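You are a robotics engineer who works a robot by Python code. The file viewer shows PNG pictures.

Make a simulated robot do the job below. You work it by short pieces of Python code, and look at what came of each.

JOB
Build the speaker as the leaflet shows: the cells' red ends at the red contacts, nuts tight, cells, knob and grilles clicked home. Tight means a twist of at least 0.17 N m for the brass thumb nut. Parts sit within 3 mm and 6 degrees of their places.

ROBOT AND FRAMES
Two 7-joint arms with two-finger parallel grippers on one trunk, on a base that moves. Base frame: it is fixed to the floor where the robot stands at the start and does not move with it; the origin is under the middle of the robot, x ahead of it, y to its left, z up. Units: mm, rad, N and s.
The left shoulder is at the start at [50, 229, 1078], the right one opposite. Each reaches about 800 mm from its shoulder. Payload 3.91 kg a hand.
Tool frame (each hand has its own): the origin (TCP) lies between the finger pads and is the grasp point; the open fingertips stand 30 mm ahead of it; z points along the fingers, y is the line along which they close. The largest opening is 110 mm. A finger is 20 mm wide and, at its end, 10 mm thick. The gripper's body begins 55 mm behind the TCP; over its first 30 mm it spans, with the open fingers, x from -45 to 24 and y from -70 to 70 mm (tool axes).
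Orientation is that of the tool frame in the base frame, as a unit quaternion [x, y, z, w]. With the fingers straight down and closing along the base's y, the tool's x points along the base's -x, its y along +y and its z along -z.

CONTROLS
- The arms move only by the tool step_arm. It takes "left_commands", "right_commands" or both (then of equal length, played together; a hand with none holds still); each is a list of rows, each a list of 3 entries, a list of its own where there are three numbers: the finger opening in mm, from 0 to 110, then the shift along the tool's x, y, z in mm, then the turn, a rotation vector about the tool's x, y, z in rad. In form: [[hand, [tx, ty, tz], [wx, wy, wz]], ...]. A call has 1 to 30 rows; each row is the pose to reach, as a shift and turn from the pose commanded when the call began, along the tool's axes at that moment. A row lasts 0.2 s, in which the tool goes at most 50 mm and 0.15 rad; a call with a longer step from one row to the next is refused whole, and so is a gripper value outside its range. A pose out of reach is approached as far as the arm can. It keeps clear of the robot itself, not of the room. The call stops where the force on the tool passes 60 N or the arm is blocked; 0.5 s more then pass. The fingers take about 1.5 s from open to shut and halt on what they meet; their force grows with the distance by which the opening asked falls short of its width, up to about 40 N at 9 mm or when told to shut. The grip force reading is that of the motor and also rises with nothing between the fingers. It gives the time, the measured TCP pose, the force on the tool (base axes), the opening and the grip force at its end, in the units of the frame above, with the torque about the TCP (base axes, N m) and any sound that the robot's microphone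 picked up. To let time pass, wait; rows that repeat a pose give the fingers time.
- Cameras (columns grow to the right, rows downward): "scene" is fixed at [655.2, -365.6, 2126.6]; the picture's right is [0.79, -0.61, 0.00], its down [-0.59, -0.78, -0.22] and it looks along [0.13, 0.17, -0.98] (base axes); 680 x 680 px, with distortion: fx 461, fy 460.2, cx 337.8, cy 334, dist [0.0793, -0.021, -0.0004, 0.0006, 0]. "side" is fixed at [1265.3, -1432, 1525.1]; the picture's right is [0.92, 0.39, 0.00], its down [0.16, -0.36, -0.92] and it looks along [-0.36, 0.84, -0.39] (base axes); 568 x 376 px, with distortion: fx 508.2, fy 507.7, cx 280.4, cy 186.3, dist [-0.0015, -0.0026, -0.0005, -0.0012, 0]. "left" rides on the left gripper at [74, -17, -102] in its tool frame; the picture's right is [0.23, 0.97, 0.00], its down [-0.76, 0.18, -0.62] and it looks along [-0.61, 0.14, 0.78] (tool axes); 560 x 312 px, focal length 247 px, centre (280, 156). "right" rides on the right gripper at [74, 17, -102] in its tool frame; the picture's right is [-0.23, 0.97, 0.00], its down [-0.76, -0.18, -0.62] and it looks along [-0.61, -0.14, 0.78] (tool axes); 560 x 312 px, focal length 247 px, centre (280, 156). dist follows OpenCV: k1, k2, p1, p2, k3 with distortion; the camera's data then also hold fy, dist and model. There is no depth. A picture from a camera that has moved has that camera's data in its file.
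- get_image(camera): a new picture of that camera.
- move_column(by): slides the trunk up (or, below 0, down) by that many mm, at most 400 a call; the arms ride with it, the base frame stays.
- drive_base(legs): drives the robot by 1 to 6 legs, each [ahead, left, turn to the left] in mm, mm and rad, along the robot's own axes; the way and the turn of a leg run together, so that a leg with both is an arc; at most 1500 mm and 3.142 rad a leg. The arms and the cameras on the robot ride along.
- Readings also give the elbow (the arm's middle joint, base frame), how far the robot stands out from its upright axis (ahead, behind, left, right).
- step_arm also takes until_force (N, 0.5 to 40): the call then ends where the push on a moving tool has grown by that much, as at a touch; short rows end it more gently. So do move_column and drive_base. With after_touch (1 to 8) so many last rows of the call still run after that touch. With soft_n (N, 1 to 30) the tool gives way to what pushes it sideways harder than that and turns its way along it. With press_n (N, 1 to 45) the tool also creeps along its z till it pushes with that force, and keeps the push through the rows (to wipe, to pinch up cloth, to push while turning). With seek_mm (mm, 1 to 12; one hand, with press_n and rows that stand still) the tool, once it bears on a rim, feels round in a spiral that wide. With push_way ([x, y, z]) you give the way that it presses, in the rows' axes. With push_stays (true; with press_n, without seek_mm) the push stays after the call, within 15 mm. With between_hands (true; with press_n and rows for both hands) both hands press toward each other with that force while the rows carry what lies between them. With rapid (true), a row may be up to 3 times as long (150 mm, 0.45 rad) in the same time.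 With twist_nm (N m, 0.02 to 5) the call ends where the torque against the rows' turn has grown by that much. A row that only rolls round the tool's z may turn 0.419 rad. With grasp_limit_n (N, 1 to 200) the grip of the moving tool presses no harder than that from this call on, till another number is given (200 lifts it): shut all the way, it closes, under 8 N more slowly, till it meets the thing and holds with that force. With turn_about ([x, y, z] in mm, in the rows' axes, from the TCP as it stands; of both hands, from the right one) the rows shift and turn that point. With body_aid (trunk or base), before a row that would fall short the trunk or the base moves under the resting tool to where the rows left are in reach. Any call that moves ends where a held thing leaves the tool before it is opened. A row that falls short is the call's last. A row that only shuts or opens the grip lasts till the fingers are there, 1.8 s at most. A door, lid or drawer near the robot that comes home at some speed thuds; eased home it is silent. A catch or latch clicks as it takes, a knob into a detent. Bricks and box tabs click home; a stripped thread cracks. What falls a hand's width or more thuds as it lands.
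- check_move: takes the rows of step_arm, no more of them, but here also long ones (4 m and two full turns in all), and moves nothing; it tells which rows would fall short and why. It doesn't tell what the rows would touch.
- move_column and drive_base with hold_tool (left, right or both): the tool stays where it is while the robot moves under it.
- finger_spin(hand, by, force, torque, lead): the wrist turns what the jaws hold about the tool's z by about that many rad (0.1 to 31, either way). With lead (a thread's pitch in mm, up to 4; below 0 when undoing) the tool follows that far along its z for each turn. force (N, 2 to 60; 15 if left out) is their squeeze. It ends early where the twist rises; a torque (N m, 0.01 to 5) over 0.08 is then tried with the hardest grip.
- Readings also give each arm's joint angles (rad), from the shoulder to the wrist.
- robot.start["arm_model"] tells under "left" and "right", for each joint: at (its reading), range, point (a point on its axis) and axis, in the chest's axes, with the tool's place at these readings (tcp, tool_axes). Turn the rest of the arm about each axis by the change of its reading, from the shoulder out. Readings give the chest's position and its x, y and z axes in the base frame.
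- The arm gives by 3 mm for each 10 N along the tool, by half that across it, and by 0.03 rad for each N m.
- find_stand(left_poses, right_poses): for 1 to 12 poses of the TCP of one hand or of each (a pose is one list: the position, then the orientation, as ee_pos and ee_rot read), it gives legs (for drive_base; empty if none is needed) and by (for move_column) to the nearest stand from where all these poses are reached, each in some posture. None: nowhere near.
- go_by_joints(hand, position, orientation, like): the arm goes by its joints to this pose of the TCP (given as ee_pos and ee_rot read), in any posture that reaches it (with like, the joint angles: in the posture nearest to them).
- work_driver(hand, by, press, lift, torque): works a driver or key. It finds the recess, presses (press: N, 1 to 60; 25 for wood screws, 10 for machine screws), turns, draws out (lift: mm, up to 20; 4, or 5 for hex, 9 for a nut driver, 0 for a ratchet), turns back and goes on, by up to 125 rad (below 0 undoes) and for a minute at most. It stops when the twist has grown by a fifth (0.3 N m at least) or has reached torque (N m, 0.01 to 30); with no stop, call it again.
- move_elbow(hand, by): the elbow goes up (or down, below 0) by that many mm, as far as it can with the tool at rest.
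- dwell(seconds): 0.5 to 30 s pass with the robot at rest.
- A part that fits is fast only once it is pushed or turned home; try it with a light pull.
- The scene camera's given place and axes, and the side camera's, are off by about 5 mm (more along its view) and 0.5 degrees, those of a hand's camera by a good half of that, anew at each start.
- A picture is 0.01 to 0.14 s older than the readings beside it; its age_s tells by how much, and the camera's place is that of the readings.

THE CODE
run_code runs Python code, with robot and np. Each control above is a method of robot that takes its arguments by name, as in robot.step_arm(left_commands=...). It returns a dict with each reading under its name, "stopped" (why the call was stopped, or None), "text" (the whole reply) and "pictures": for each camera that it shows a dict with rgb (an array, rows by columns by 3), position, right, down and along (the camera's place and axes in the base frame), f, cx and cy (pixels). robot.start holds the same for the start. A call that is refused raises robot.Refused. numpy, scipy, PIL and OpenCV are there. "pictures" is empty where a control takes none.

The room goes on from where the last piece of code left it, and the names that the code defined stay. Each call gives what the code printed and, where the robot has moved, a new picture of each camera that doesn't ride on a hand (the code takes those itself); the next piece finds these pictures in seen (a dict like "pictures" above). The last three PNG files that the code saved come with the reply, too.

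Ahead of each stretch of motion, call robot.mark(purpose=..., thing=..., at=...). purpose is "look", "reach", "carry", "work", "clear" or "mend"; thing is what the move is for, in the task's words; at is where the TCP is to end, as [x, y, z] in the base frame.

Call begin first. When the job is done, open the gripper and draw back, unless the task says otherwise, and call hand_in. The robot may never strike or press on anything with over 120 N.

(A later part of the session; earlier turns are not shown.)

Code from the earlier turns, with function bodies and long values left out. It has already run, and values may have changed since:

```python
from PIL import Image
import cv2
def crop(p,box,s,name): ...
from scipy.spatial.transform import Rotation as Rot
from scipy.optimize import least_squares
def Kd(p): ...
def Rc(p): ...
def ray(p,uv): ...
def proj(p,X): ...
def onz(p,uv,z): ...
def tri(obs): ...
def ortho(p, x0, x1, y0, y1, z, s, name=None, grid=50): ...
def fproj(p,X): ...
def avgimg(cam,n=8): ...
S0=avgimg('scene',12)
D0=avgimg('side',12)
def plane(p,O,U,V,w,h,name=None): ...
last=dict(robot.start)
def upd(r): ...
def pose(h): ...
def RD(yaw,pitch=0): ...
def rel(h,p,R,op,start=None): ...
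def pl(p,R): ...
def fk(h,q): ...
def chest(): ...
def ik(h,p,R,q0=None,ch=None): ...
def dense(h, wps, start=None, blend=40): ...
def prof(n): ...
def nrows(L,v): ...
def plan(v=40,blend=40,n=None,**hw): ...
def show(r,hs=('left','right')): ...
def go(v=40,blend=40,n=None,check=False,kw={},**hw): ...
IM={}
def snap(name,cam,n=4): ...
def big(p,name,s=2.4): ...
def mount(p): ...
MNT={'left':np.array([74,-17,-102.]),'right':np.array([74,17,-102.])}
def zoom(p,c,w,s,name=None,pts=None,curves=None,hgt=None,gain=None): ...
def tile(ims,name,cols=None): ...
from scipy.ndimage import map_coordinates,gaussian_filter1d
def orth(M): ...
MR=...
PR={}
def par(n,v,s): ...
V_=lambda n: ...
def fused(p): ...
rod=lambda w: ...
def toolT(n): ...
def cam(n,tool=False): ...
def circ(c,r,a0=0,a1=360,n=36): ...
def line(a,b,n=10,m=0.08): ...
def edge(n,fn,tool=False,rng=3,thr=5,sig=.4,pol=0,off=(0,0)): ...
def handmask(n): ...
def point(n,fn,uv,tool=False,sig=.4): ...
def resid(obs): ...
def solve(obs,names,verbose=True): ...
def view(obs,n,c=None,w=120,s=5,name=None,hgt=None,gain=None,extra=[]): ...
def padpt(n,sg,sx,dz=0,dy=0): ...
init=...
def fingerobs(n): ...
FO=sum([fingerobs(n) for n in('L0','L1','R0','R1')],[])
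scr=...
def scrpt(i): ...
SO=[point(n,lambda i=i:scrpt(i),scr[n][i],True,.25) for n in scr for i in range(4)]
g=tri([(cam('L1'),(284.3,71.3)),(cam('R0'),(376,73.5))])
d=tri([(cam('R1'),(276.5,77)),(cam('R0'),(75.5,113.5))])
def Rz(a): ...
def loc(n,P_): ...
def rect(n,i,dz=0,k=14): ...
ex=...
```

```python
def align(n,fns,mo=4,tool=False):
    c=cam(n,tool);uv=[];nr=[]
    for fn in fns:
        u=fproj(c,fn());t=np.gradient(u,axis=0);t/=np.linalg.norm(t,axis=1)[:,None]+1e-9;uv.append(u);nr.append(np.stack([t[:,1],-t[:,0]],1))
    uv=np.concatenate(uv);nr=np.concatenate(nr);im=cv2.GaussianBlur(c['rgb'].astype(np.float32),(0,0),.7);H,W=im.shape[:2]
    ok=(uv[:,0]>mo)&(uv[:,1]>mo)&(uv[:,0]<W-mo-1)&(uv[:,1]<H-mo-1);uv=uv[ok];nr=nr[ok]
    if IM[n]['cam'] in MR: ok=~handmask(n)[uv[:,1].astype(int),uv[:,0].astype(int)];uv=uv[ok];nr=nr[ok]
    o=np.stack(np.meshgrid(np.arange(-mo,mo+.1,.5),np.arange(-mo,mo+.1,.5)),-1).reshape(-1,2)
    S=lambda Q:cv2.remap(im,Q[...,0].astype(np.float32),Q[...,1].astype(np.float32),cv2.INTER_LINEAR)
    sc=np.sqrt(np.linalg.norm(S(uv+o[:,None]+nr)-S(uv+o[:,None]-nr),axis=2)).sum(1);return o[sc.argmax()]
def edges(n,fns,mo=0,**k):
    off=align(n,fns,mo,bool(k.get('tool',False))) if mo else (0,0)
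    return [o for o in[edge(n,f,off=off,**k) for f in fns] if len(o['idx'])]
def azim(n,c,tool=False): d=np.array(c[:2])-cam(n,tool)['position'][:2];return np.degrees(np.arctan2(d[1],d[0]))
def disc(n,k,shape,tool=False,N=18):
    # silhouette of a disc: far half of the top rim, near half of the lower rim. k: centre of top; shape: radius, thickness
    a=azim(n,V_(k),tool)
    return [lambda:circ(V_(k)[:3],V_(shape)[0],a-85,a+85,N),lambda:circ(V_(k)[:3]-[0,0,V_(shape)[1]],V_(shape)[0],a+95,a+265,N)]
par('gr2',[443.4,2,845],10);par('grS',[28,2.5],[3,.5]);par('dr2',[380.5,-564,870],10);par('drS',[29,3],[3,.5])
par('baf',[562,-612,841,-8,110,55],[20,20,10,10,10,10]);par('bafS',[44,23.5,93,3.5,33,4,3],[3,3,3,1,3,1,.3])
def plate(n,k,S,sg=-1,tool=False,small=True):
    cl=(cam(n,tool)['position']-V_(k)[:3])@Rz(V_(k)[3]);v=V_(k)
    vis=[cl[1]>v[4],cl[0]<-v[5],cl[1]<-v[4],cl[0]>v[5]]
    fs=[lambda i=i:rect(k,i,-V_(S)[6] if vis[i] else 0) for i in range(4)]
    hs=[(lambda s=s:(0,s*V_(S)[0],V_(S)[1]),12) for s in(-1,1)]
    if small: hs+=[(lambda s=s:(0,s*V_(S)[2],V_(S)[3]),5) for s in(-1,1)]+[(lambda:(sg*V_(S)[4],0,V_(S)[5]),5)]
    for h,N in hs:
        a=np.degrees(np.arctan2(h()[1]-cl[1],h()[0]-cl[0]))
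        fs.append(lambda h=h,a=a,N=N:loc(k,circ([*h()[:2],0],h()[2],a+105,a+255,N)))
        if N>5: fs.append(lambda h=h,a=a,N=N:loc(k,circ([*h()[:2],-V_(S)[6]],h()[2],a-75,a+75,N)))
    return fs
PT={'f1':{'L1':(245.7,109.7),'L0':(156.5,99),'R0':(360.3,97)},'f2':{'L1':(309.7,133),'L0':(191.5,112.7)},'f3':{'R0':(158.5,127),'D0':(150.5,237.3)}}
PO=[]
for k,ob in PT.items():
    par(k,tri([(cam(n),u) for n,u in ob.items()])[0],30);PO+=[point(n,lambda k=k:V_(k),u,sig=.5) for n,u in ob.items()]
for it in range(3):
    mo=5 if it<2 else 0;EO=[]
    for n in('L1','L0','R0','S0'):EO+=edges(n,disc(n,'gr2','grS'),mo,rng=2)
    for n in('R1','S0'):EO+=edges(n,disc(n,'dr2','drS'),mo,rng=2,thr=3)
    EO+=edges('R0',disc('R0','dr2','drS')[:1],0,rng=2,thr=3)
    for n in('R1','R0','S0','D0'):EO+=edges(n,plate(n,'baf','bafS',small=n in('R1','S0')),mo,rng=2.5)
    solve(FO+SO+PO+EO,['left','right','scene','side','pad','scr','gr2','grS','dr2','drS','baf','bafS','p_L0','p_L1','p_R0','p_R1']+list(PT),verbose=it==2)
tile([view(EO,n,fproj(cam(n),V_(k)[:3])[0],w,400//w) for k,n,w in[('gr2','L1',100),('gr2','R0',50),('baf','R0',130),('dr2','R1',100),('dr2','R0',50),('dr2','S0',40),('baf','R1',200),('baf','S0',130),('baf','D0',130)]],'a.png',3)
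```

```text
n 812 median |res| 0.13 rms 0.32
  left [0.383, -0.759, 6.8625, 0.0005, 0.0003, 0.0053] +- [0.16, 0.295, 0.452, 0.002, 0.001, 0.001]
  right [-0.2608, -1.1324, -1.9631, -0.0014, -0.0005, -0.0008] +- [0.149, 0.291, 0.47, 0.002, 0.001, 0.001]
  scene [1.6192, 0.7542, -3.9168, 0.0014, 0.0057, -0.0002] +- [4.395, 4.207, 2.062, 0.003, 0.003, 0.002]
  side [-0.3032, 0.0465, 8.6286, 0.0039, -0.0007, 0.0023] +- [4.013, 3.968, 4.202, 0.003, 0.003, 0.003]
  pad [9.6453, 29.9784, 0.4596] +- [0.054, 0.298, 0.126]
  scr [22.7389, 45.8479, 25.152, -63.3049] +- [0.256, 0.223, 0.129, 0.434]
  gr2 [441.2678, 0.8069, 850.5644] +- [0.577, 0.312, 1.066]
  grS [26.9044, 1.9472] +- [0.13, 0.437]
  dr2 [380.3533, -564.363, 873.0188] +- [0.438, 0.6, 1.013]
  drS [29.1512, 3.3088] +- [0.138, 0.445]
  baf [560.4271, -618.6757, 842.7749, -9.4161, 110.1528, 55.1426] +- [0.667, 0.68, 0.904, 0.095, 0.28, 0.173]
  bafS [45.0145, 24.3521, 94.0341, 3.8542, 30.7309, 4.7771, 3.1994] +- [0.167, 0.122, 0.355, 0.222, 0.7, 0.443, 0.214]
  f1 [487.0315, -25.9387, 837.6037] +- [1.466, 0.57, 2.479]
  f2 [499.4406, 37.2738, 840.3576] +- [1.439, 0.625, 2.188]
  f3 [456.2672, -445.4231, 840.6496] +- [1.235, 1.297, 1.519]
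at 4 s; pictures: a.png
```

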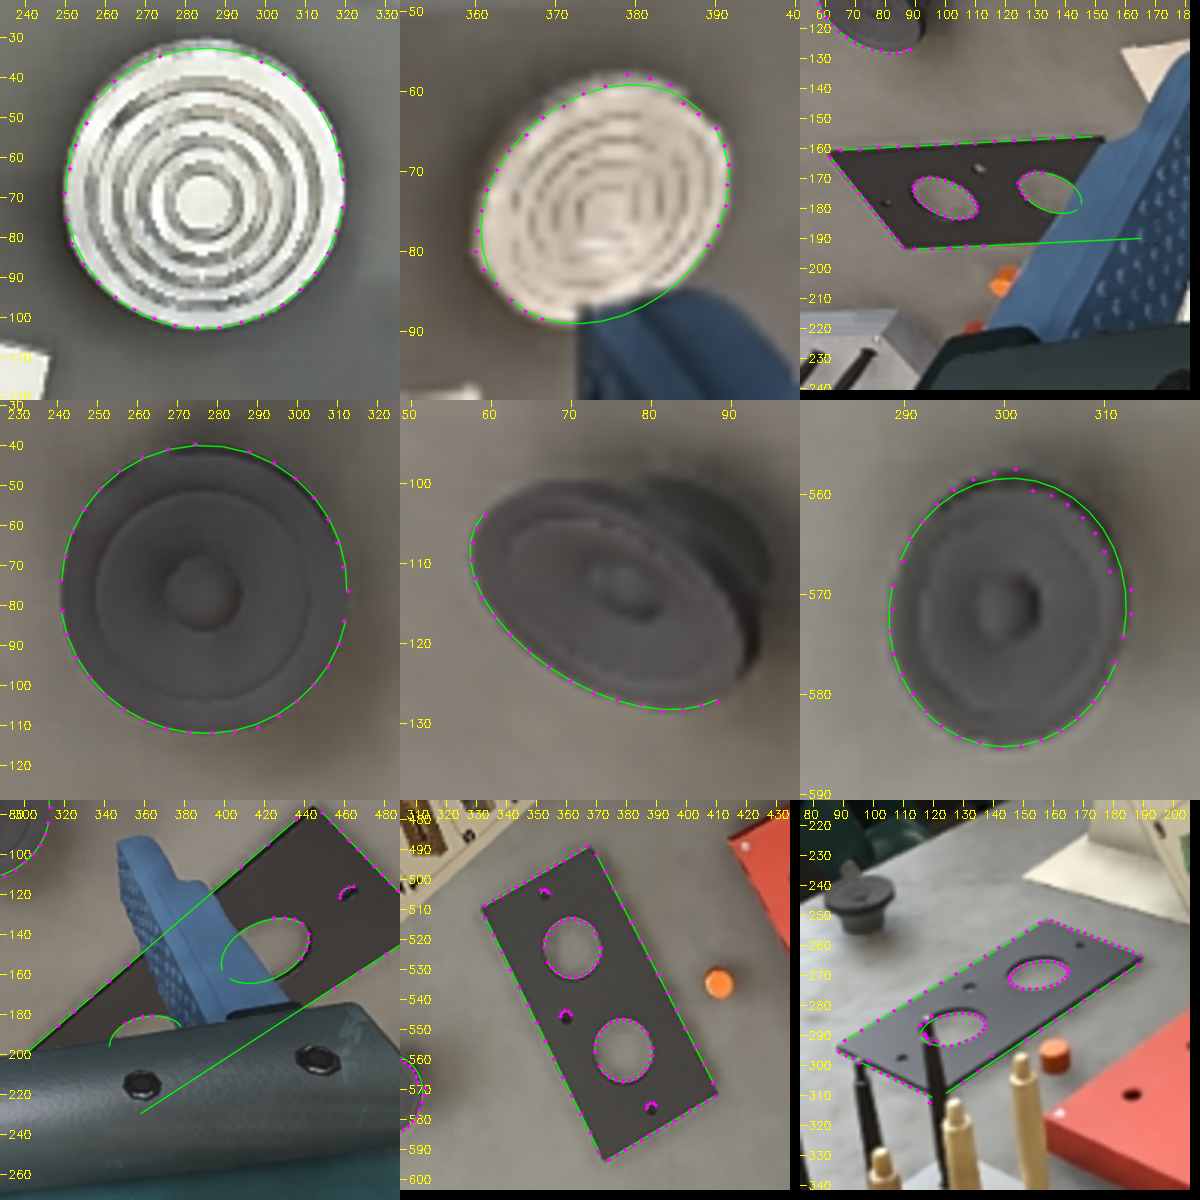

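```python
def cur(h):
    a,b,_=fk(h,last[h+'_joint angles']);c,Rc_=chest();p=np.array(last[h+'_ee_pos']);R=Rot.from_quat(last[h+'_ee_rot'])
    return (p+Rc_.apply(a)+c)/2,Rot.concatenate([R,Rc_*b]).mean()
def rawpose(h): return np.array(last[h+'_ee_pos'],float),Rot.from_quat(last[h+'_ee_rot'])
LASTIM={}
def pose(h):
    n=LASTIM.get(h)
    if n and np.allclose(IM[n]['tcp'][0],last[h+'_ee_pos']):
        t,R=toolT(n);return t,Rot.from_matrix(R)
    return cur(h)
def snap(name,cam_,n=4):
    p=avgimg(cam_,n); p['cam']=cam_; IM[name]=p
    if cam_ in MR: p['tcp']=rawpose(cam_); p['op']=last[cam_+'_opening']; p['q']=list(last[cam_+'_joint angles']); p['chest']=chest(); LASTIM[cam_]=name; toolT(name)
    return p
LASTIM.update(left='L1',right='R1')
def grip(kw={},**h):
    r=upd(robot.step_arm(**{k+'_commands':[[float(v),[0,0,0],[0,0,0]]] for k,v in h.items()},**kw));show(r,tuple(h));return r
robot.mark(purpose='reach',thing='grille (left hand) and driver (right hand)',at=[441.3,0.8,873.5])
r=go(v=18,left=[([441.3,.8,905],RD(-3),68),([441.3,.8,873.5],RD(-3),68)],right=[([380.4,-564.4,925],RD(-50),72),([380.4,-564.4,893],RD(-50),72)])
if not r['stopped']:
    snap('L2','left');snap('R2','right')
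    r=grip(left=40,right=44)
    snap('L3','left');snap('R3','right')
    tile([zoom(IM[n],(280,115),200,3,hgt=150) for n in('L2','R2','L3','R3')],'a.png',2)
```

```text
t 5.5 stopped: None
  left [441.294   0.368 872.694] yaw -2.88 z [ 0.001  0.003 -1.   ] F [-0.3, -0.4, 0.8] T [-0.04, -0.01, -0.01] op 68.1 g 0.2 
     q [1.691, 0.241, -1.768, 1.604, -1.459, 1.401, -1.85] elb [354.0, 286.5, 1108.8]
  right [ 378.267 -566.186  892.285] yaw -50.03 z [ 0.002  0.001 -1.   ] F [-0.8, -0.3, 0.8] T [-0.01, 0.02, -0.03] op 72.1 g 0.1 
     q [2.136, 1.538, -2.143, 1.517, -1.552, 1.564, -2.295] elb [78.7, -537.9, 1082.7]
  * left joints allow a turn about the tool's z of [1.047, -5.236]
  * right joints allow a turn about the tool's z of [5.236, -0.698]
t 6.3 stopped: None
  left [441.454   0.374 872.851] yaw -2.99 z [-0.002 -0.002 -1.   ] F [0.2, -1.1, 0.1] T [0.01, -0.02, -0.02] op 52.3 g 40.3 
     q [1.689, 0.244, -1.765, 1.602, -1.457, 1.401, -1.857] elb [354.1, 284.9, 1113.3]
  right [ 378.407 -565.736  892.777] yaw -49.93 z [ 0.008 -0.005 -1.   ] F [-0.8, 0.3, -0.2] T [-0.02, -0.01, 0.02] op 56.1 g 39.8 
     q [2.14, 1.543, -2.142, 1.527, -1.56, 1.56, -2.29] elb [73.6, -537.7, 1082.9]
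  * left_mean force [-0.19, 0.22, -0.02]
  * right_mean force [0.07, 0.18, 0.24]
  * left joints allow a turn about the tool's z of [1.047, -5.236]
  * right joints allow a turn about the tool's z of [5.236, -0.698]
at 6 s; pictures: scene, side, a.png
```

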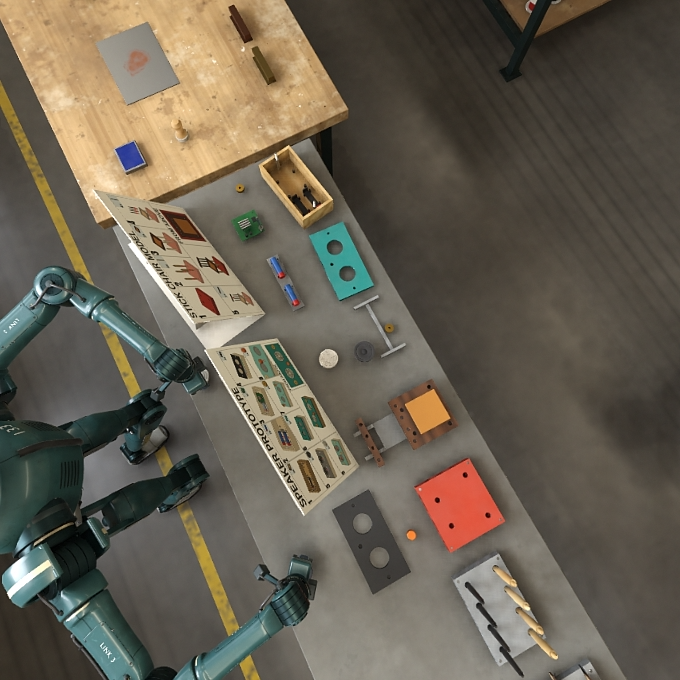

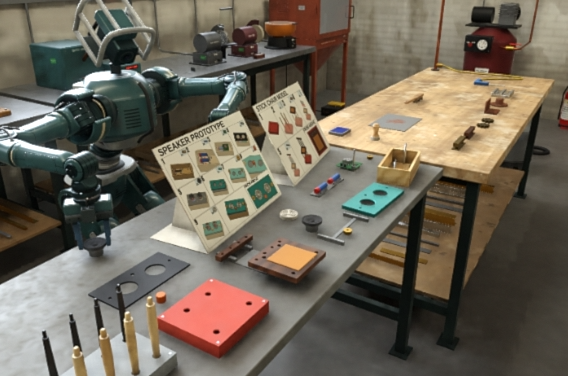

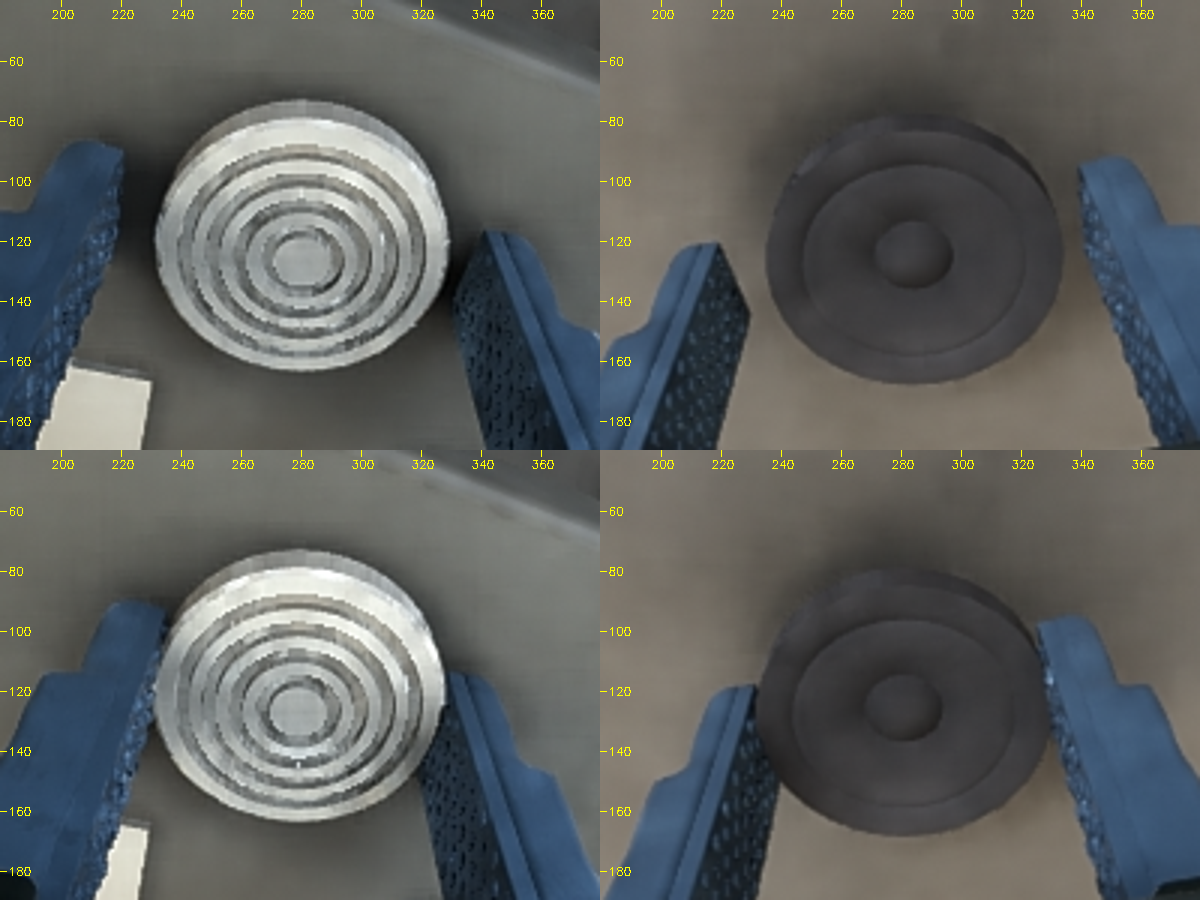

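```python
W=dict(left=[([438,1,925],RD(-3),40),([380,120,1020],RD(-5,25),40)],right=[([378,-566,945],RD(-50),44),([350,-540,1020],RD(-78,35),44)])
print(ik('left',*W['left'][-1][:2]),ik('right',*W['right'][-1][:2]))
def ok(v=40,blend=40,**hw):
    T=plan(v,blend,None,**hw); N=len(next(iter(T.values())));idx=np.unique(np.linspace(0,N-1,min(N,30)).round().astype(int))
    t=robot.check_move(**{h+'_commands':[rel(h,*T[h][i]) for i in idx] for h in T})['text'];print(N,'rows;',t);return t.startswith('every row')
if ok(**W):
    robot.mark(purpose='carry',thing='grille and driver',at=[350,-540,1020])
    go(v=35,**W)
    for n,c in(('L4','left'),('R4','right')): snap(n,c)
    tile([zoom(IM[n],(280,156),560,2,hgt=312,gain=.75) for n in('L4','R4')],'a.png',1)
    print(last['stands out'])
```

```text
(array([ 2.012,  0.752, -1.584,  2.276, -1.571,  1.524, -1.696]), np.float64(0.0014010134181833248), array([ 268.038,  425.664, 1180.68 ])) (array([ 2.305,  1.599, -1.96 ,  2.025, -2.08 ,  1.968, -1.562]), np.float64(0.001806142850929146), array([  63.164, -539.824, 1079.216]))
11 rows; every row is in reach
t 9.1 stopped: None
  left [ 381.026  119.55  1020.587] yaw -5.11 z [ 0.422 -0.036 -0.906] F [0.4, 0.0, -0.5] T [0.02, -0.03, 0.02] op 52.3 g 39.9 
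     q [2.049, 0.747, -1.625, 2.271, -1.562, 1.496, -1.7] elb [265.9, 422.9, 1189.0]
  right [ 351.343 -540.985 1022.731] yaw -77.60 z [ 0.114 -0.562 -0.819] F [-0.1, 0.9, -0.9] T [-0.03, 0.0, 0.03] op 56.1 g 40.0 
     q [2.248, 1.588, -1.902, 2.012, -2.077, 1.969, -1.571] elb [65.3, -541.3, 1083.0]
  * left joints allow a turn about the tool's z of [1.222, -4.712]
  * right joints allow a turn about the tool's z of [4.538, -1.396]
[405.0, 295.0, 485.0, 598.0]
at 9 s; pictures: scene, side, a.png
```

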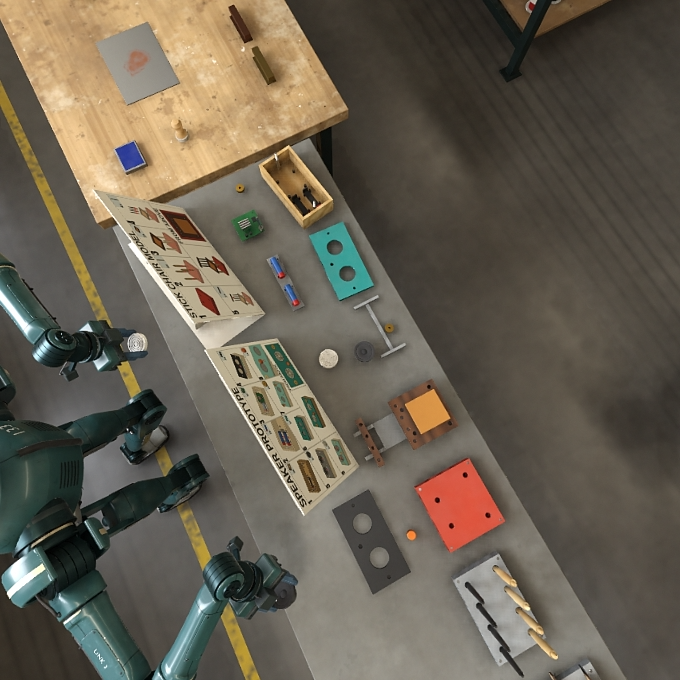

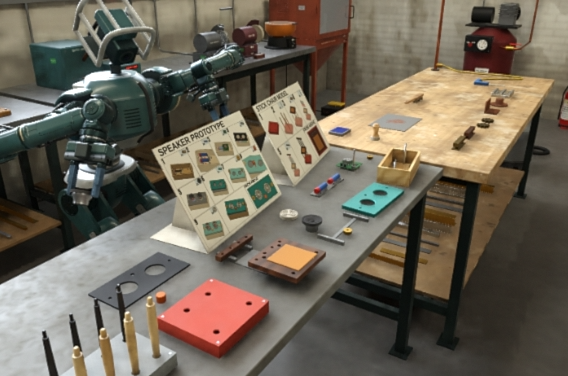

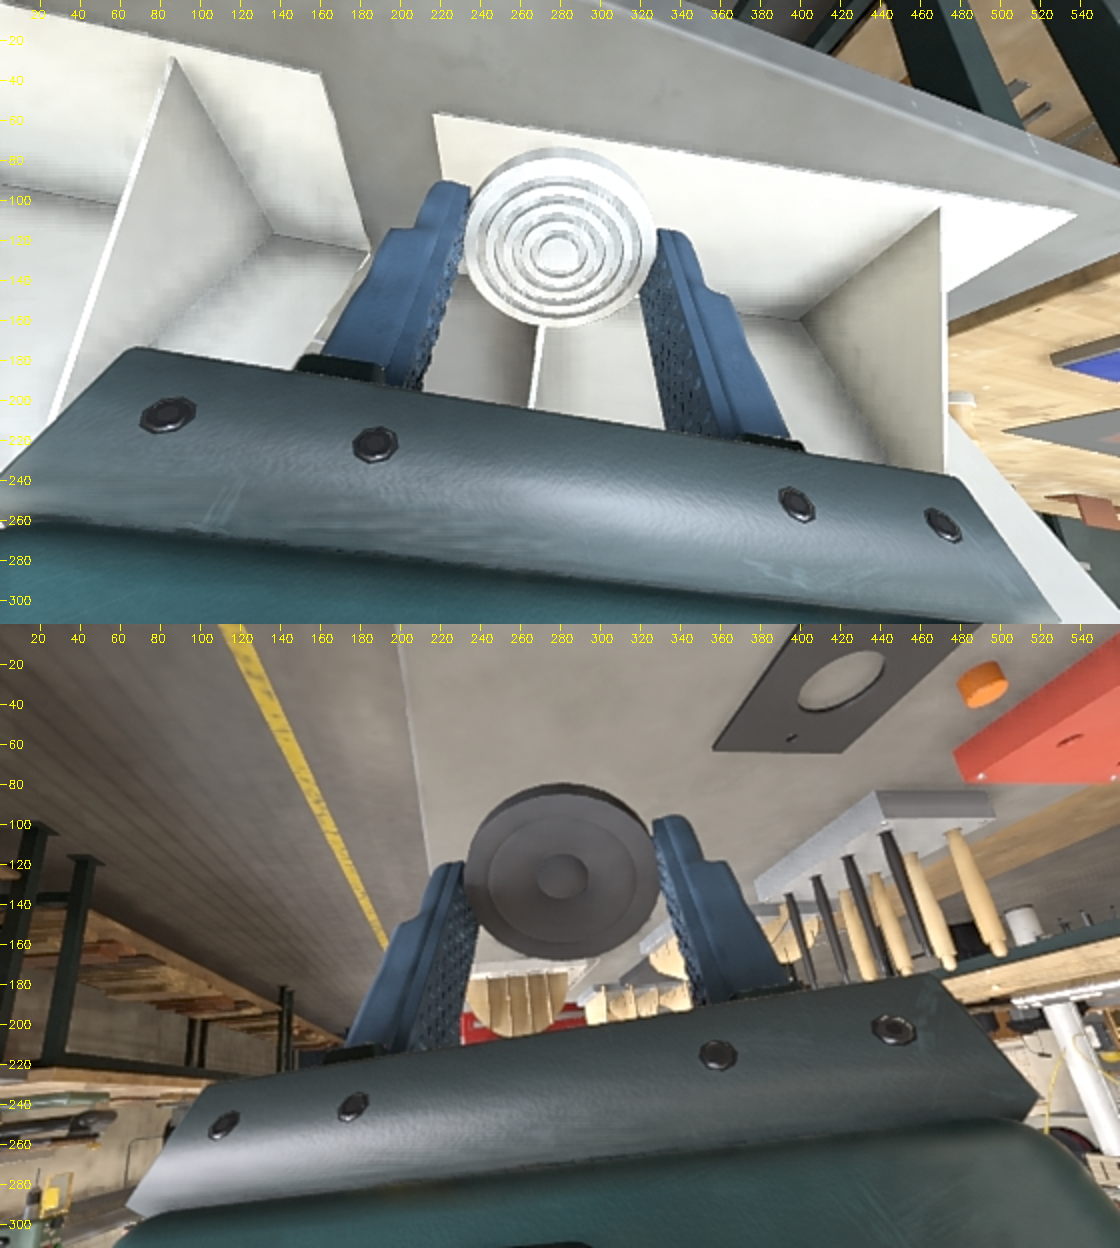

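```python
def pano(n,az0,az1,el0,el1,s=8,name=None,gain=.7):
    c=cam(n);A,E=np.meshgrid(np.radians(np.arange(az1,az0,-1/s)),np.radians(np.arange(el1,el0,-1/s)))
    d=np.stack([np.cos(E)*np.cos(A),np.cos(E)*np.sin(A),np.sin(E)],-1)
    uv=fproj(c,c['position']+1000*d.reshape(-1,3)).reshape(*A.shape,2).astype(np.float32)
    im=(255*(cv2.remap(c['rgb'],uv[...,0],uv[...,1],cv2.INTER_CUBIC)/255.)**gain).astype(np.uint8)
    for a in range(int(np.ceil(az0/10)*10),int(az1),10): cv2.putText(im,'|%d'%a,(int((az1-a)*s),12),0,.4,(255,255,0),1)
    for e in range(int(np.ceil(el0/10)*10),int(el1),10): cv2.putText(im,'_%d'%e,(0,int((el1-e)*s)),0,.4,(255,255,0),1)
    if name: Image.fromarray(im).save(name)
    return im
pano('R4',-145,-35,-50,15,11,'a.png')
c=cam('R4');print(c['position'])
nT=np.array([np.cos(np.radians(-9.6)),np.sin(np.radians(-9.6)),0]);tT=np.array([-nT[1],nT[0],0])
nt=lambda X:np.array([X@nT,X@tT,X[2]]).round()
for uv in[(28,103),(51,119),(146,182),(175,207),(115,0),(193,161),(560,83),(430,140)]:print('floor',uv,nt(onz(c,uv,0)))
for uv in[(200,10),(215,120),(240,176),(280,176),(290,185),(300,182),(340,182),(322,162)]:print('table',uv,nt(onz(c,uv,840)))
c2=dict(c);c2['rgb']=(255*(c['rgb']/255.)**.6).astype(np.uint8)
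ortho(c2,-2500,3500,-6000,0,0,.15,'b.png',500)
```

```text
[ 342.632 -418.854 1063.289]
floor (28, 103) [ -898. -2157.     0.]
floor (51, 119) [ -904. -2402.     0.]
floor (146, 182) [ -895. -4710.     0.]
floor (175, 207) [-1088. -7997.     0.]
floor (115, 0) [  -25. -1293.     0.]
floor (193, 161) [  -21. -3718.     0.]
floor (560, 83) [ 3703. -1894.     0.]
floor (430, 140) [ 3507. -3394.     0.]
table (200, 10) [ 392. -557.  840.]
table (215, 120) [ 393. -806.  840.]
table (240, 176) [  459. -1289.   840.]
table (280, 176) [  627. -1345.   840.]
table (290, 185) [  723. -1572.   840.]
table (300, 182) [  761. -1514.   840.]
table (340, 182) [ 1021. -1616.   840.]
table (322, 162) [  750. -1170.   840.]
at 9 s; pictures: a.png, b.png
```

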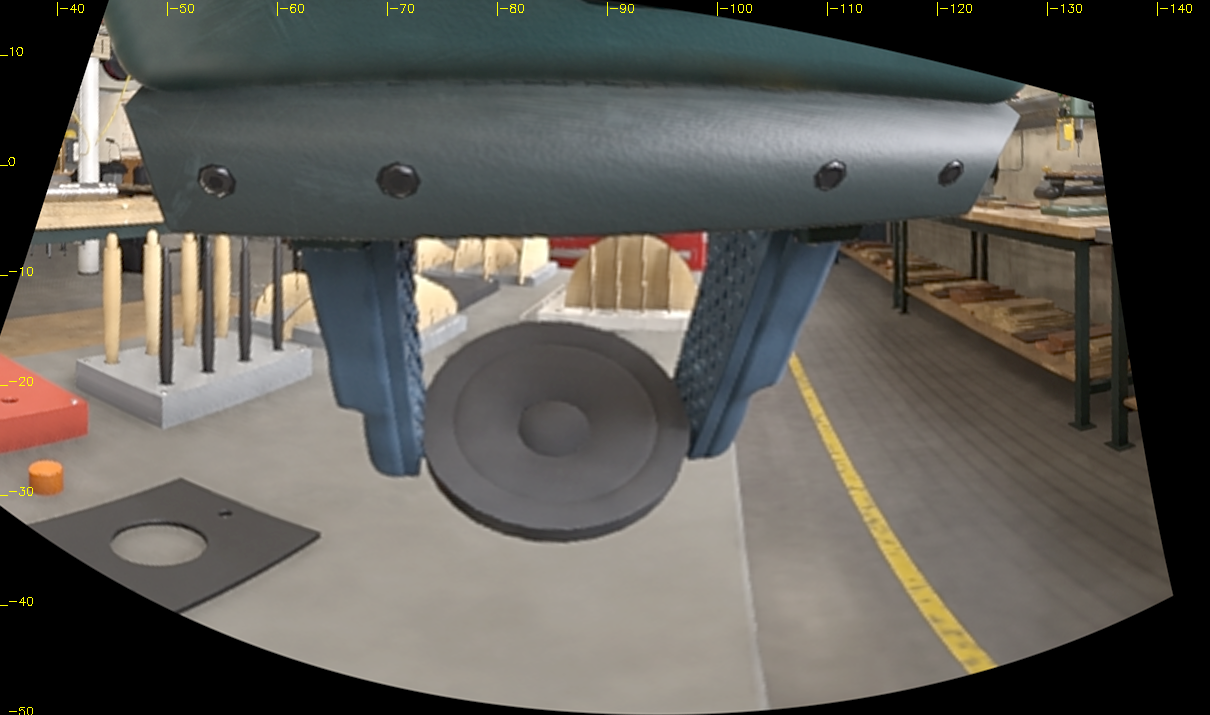

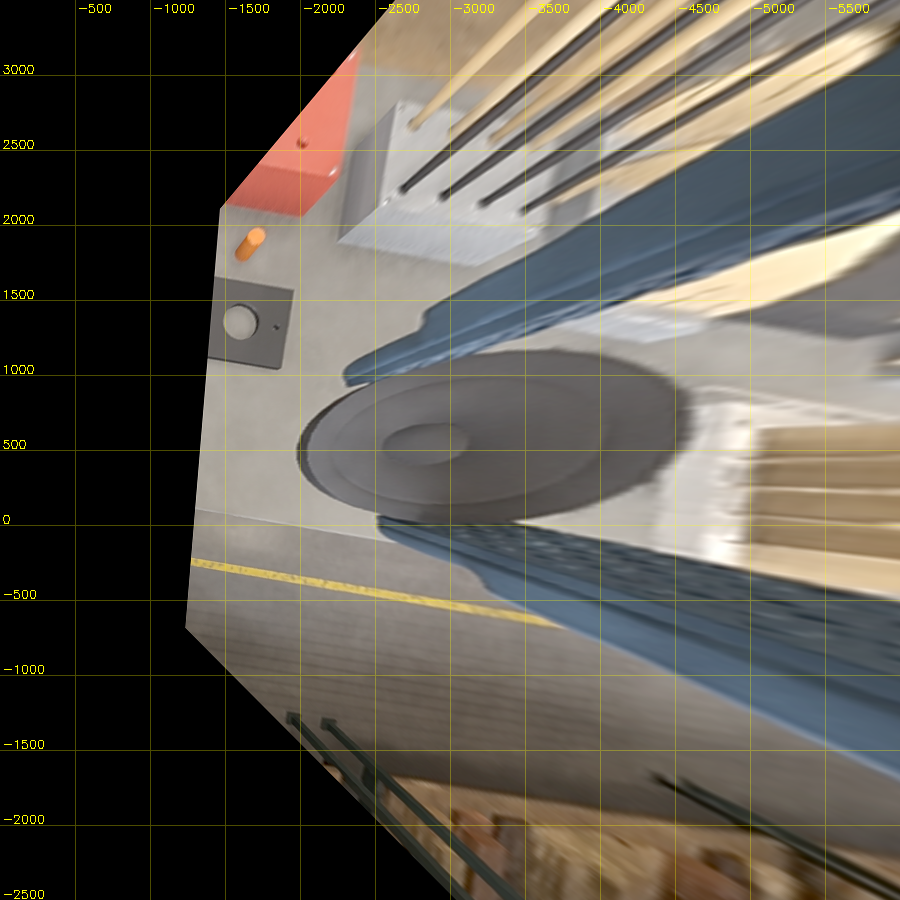

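```python
def base():
    c,R=chest();x=R.apply([1,0,0]);return c[:2].copy(),np.arctan2(x[1],x[0])
def legs_to(tg,start=None):
    p,h=start or base();L=[]
    for q,hd in tg:
        q=np.array(q[:2],float);dh=(np.radians(hd)-h+np.pi)%(2*np.pi)-np.pi
        d=np.array([[np.cos(h),np.sin(h)],[-np.sin(h),np.cos(h)]])@(q-p)
        if abs(dh)>1e-6: d=np.linalg.solve(np.array([[np.sin(dh),-(1-np.cos(dh))],[1-np.cos(dh),np.sin(dh)]])/dh,d)
        L.append([float(d[0]),float(d[1]),float(dh)]);p=q;h=h+dh
    return L
NT=lambda n,t:(n*nT+t*tT)[:2]
def drive(tg,**k):
    L=legs_to(tg);print(np.round(L,2).tolist());r=upd(robot.drive_base(legs=L,**k));show(r)
    p,h=base();print('base',p,np.degrees(h),'nt',nt(np.r_[p,0]),last['robot x, y, heading'],last['stands out'],last['trunk travel left (down, up)']);return r
robot.mark(purpose='carry',thing='grille and driver',at=[900,-100,893])
r=upd(robot.move_column(by=140));print(r['stopped'],last['chest position'],last['stands out'])
drive([(NT(-170,-1450),-9.6)])
snap('L5','left');snap('R5','right')
tile([pano('L5',-65,45,-65,5,9),pano('R5',-155,-45,-55,10,9)],'a.png',1)
```

```text
None [0.5, 0.2, 1216.9] [405.0, 295.0, 484.0, 598.0]
[[-291.56, -1432.61, -0.17]]
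t 23.9 stopped: None
  left [  -15.435 -1332.06   1160.969] yaw -14.25 z [ 0.411 -0.101 -0.906] F [-0.2, 0.3, -0.4] T [0.03, 0.0, 0.02] op 52.3 g 39.9 
     q [2.07, 0.744, -1.641, 2.265, -1.55, 1.485, -1.702] elb [-85.6, -1012.5, 1330.3]
  right [ -150.3   -1979.704  1161.922] yaw -86.70 z [ 0.024 -0.572 -0.82 ] F [0.2, 0.5, -0.5] T [0.0, 0.01, 0.0] op 56.1 g 40.0 
     q [2.248, 1.587, -1.899, 2.009, -2.075, 1.97, -1.574] elb [-433.5, -1930.7, 1223.6]
base [ -410.6 -1389.8] -9.1835148676372 nt [ -173. -1439.     0.] [-410.8, -1392.9, -0.163] [405.0, 295.0, 484.0, 598.0] [-437.0, 66.0]
at 24 s; pictures: scene, side, a.png
```

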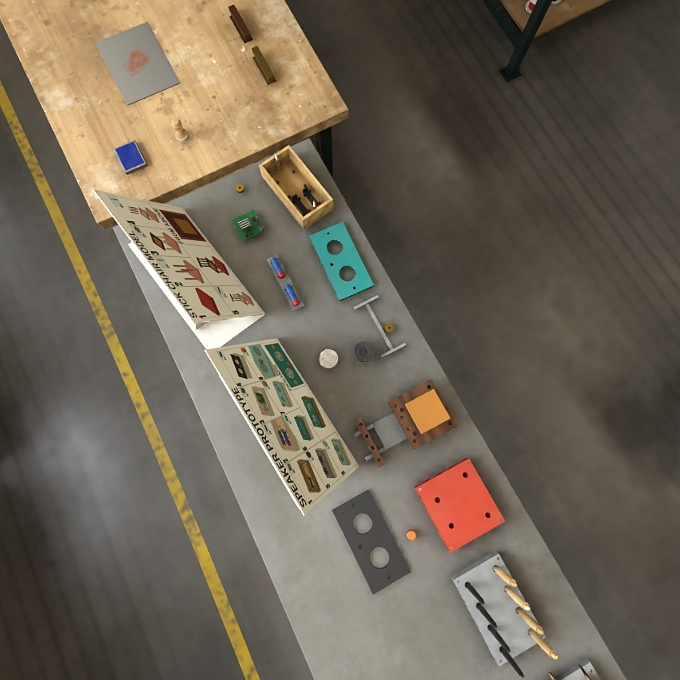

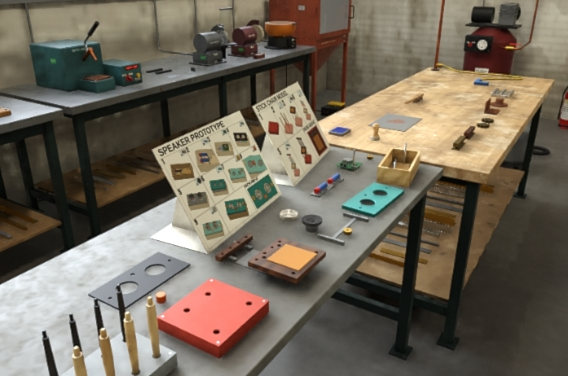

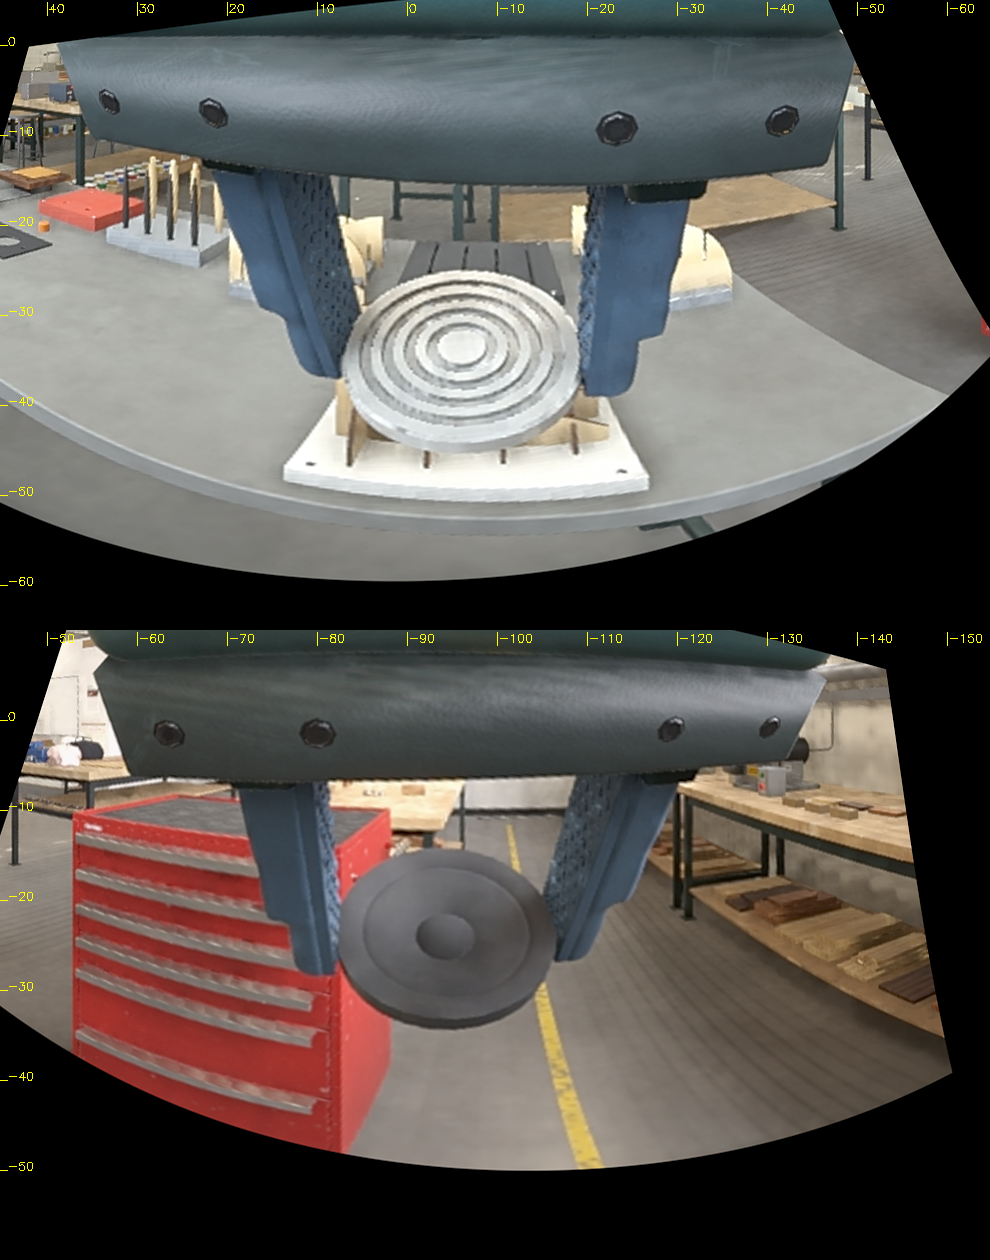

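```python
S1=snap('S1','scene',10);D1=snap('D1','side',10)
drive([(NT(-110,-1990),-7),(NT(420,-2190),20)])
snap('L6','left');snap('R6','right')
tile([pano('L6',-35,75,-65,5,9),pano('R6',-125,-15,-55,10,9)],'a.png',1)
print(nt(cam('L6')['position']),nt(cam('R6')['position']))
```

```text
[[48.55, -552.69, 0.04], [457.98, -342.29, 0.47]]
t 32.7 stopped: None
  left [  362.31  -1993.765  1161.267] yaw 15.20 z [ 0.408  0.114 -0.906] F [-1.1, -0.7, -0.6] T [-0.02, 0.0, 0.04] op 52.3 g 39.5 
     q [2.07, 0.745, -1.641, 2.267, -1.55, 1.485, -1.702] elb [147.6, -1750.4, 1329.5]
  right [  563.852 -2623.162  1162.001] yaw -57.13 z [ 0.303 -0.487 -0.819] F [-0.1, -0.3, -0.6] T [-0.01, 0.02, -0.01] op 56.1 g 40.2 
     q [2.248, 1.587, -1.899, 2.009, -2.075, 1.97, -1.574] elb [295.9, -2723.0, 1221.6]
base [   46.4 -2238.9] 20.346817447740904 nt [  419. -2200.     0.] [50.7, -2238.9, 0.35] [405.0, 295.0, 484.0, 598.0] [-437.0, 66.0]
[  602. -1964.  1218.] [  925. -2391.  1203.]
at 33 s; pictures: scene, side, a.png
```

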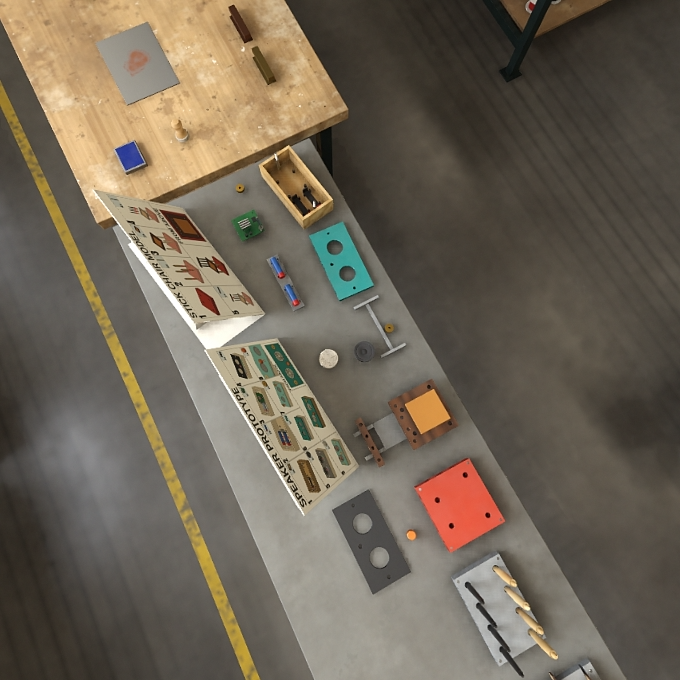

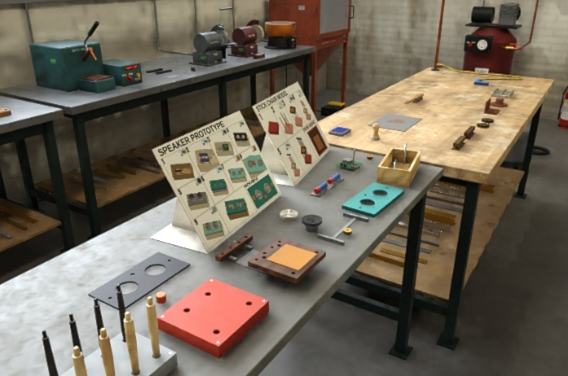

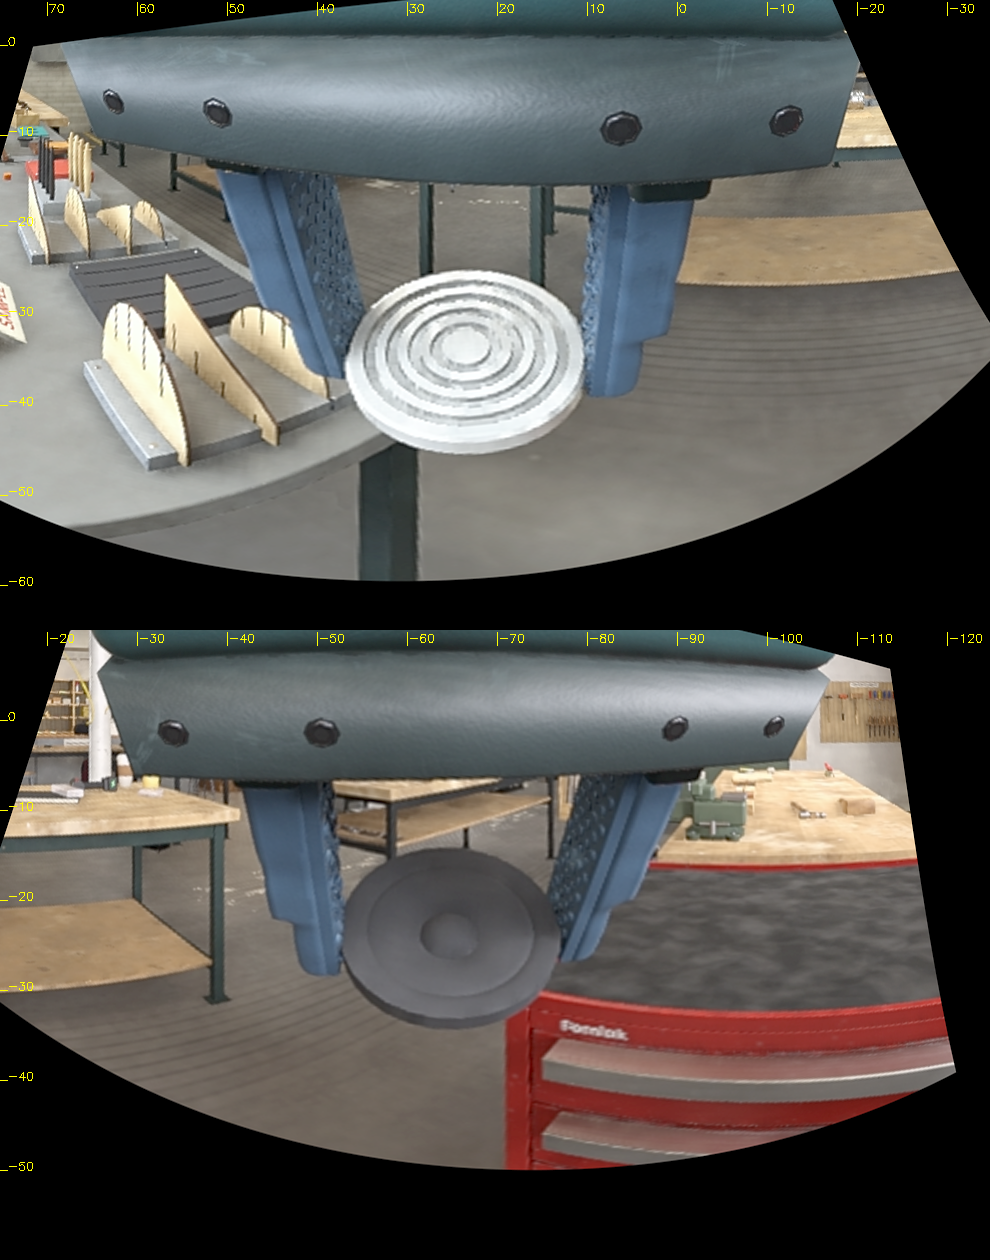

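```python
tile([zoom(S1,(296,186),100,7,gain=.8),zoom(D1,(400,165),70,10,gain=.8)],'a.png')
tile([zoom(S1,(248,225),50,12,gain=.8),zoom(D1,(350,160),50,12,gain=.8),zoom(S1,(285,282),75,8,gain=.8),zoom(D1,(328,185),50,12,gain=.8)],'b.png',2)
X=tri([(cam('S1'),(349,112)),(cam('D1'),(491,173))]);print(X,nt(X[0]))
X=tri([(cam('S1'),(309,138)),(cam('D1'),(443,168))]);print(X,nt(X[0]))
```

```text
(array([1289.006,  413.039,  844.262]), [5.290984495813327, 5.290984495813587]) [1202.  622.  844.]
(array([1129.749,  416.409,  840.322]), [1.528136552595936, 1.5281365525960575]) [1044.  599.  840.]
at 33 s; pictures: a.png, b.png
```

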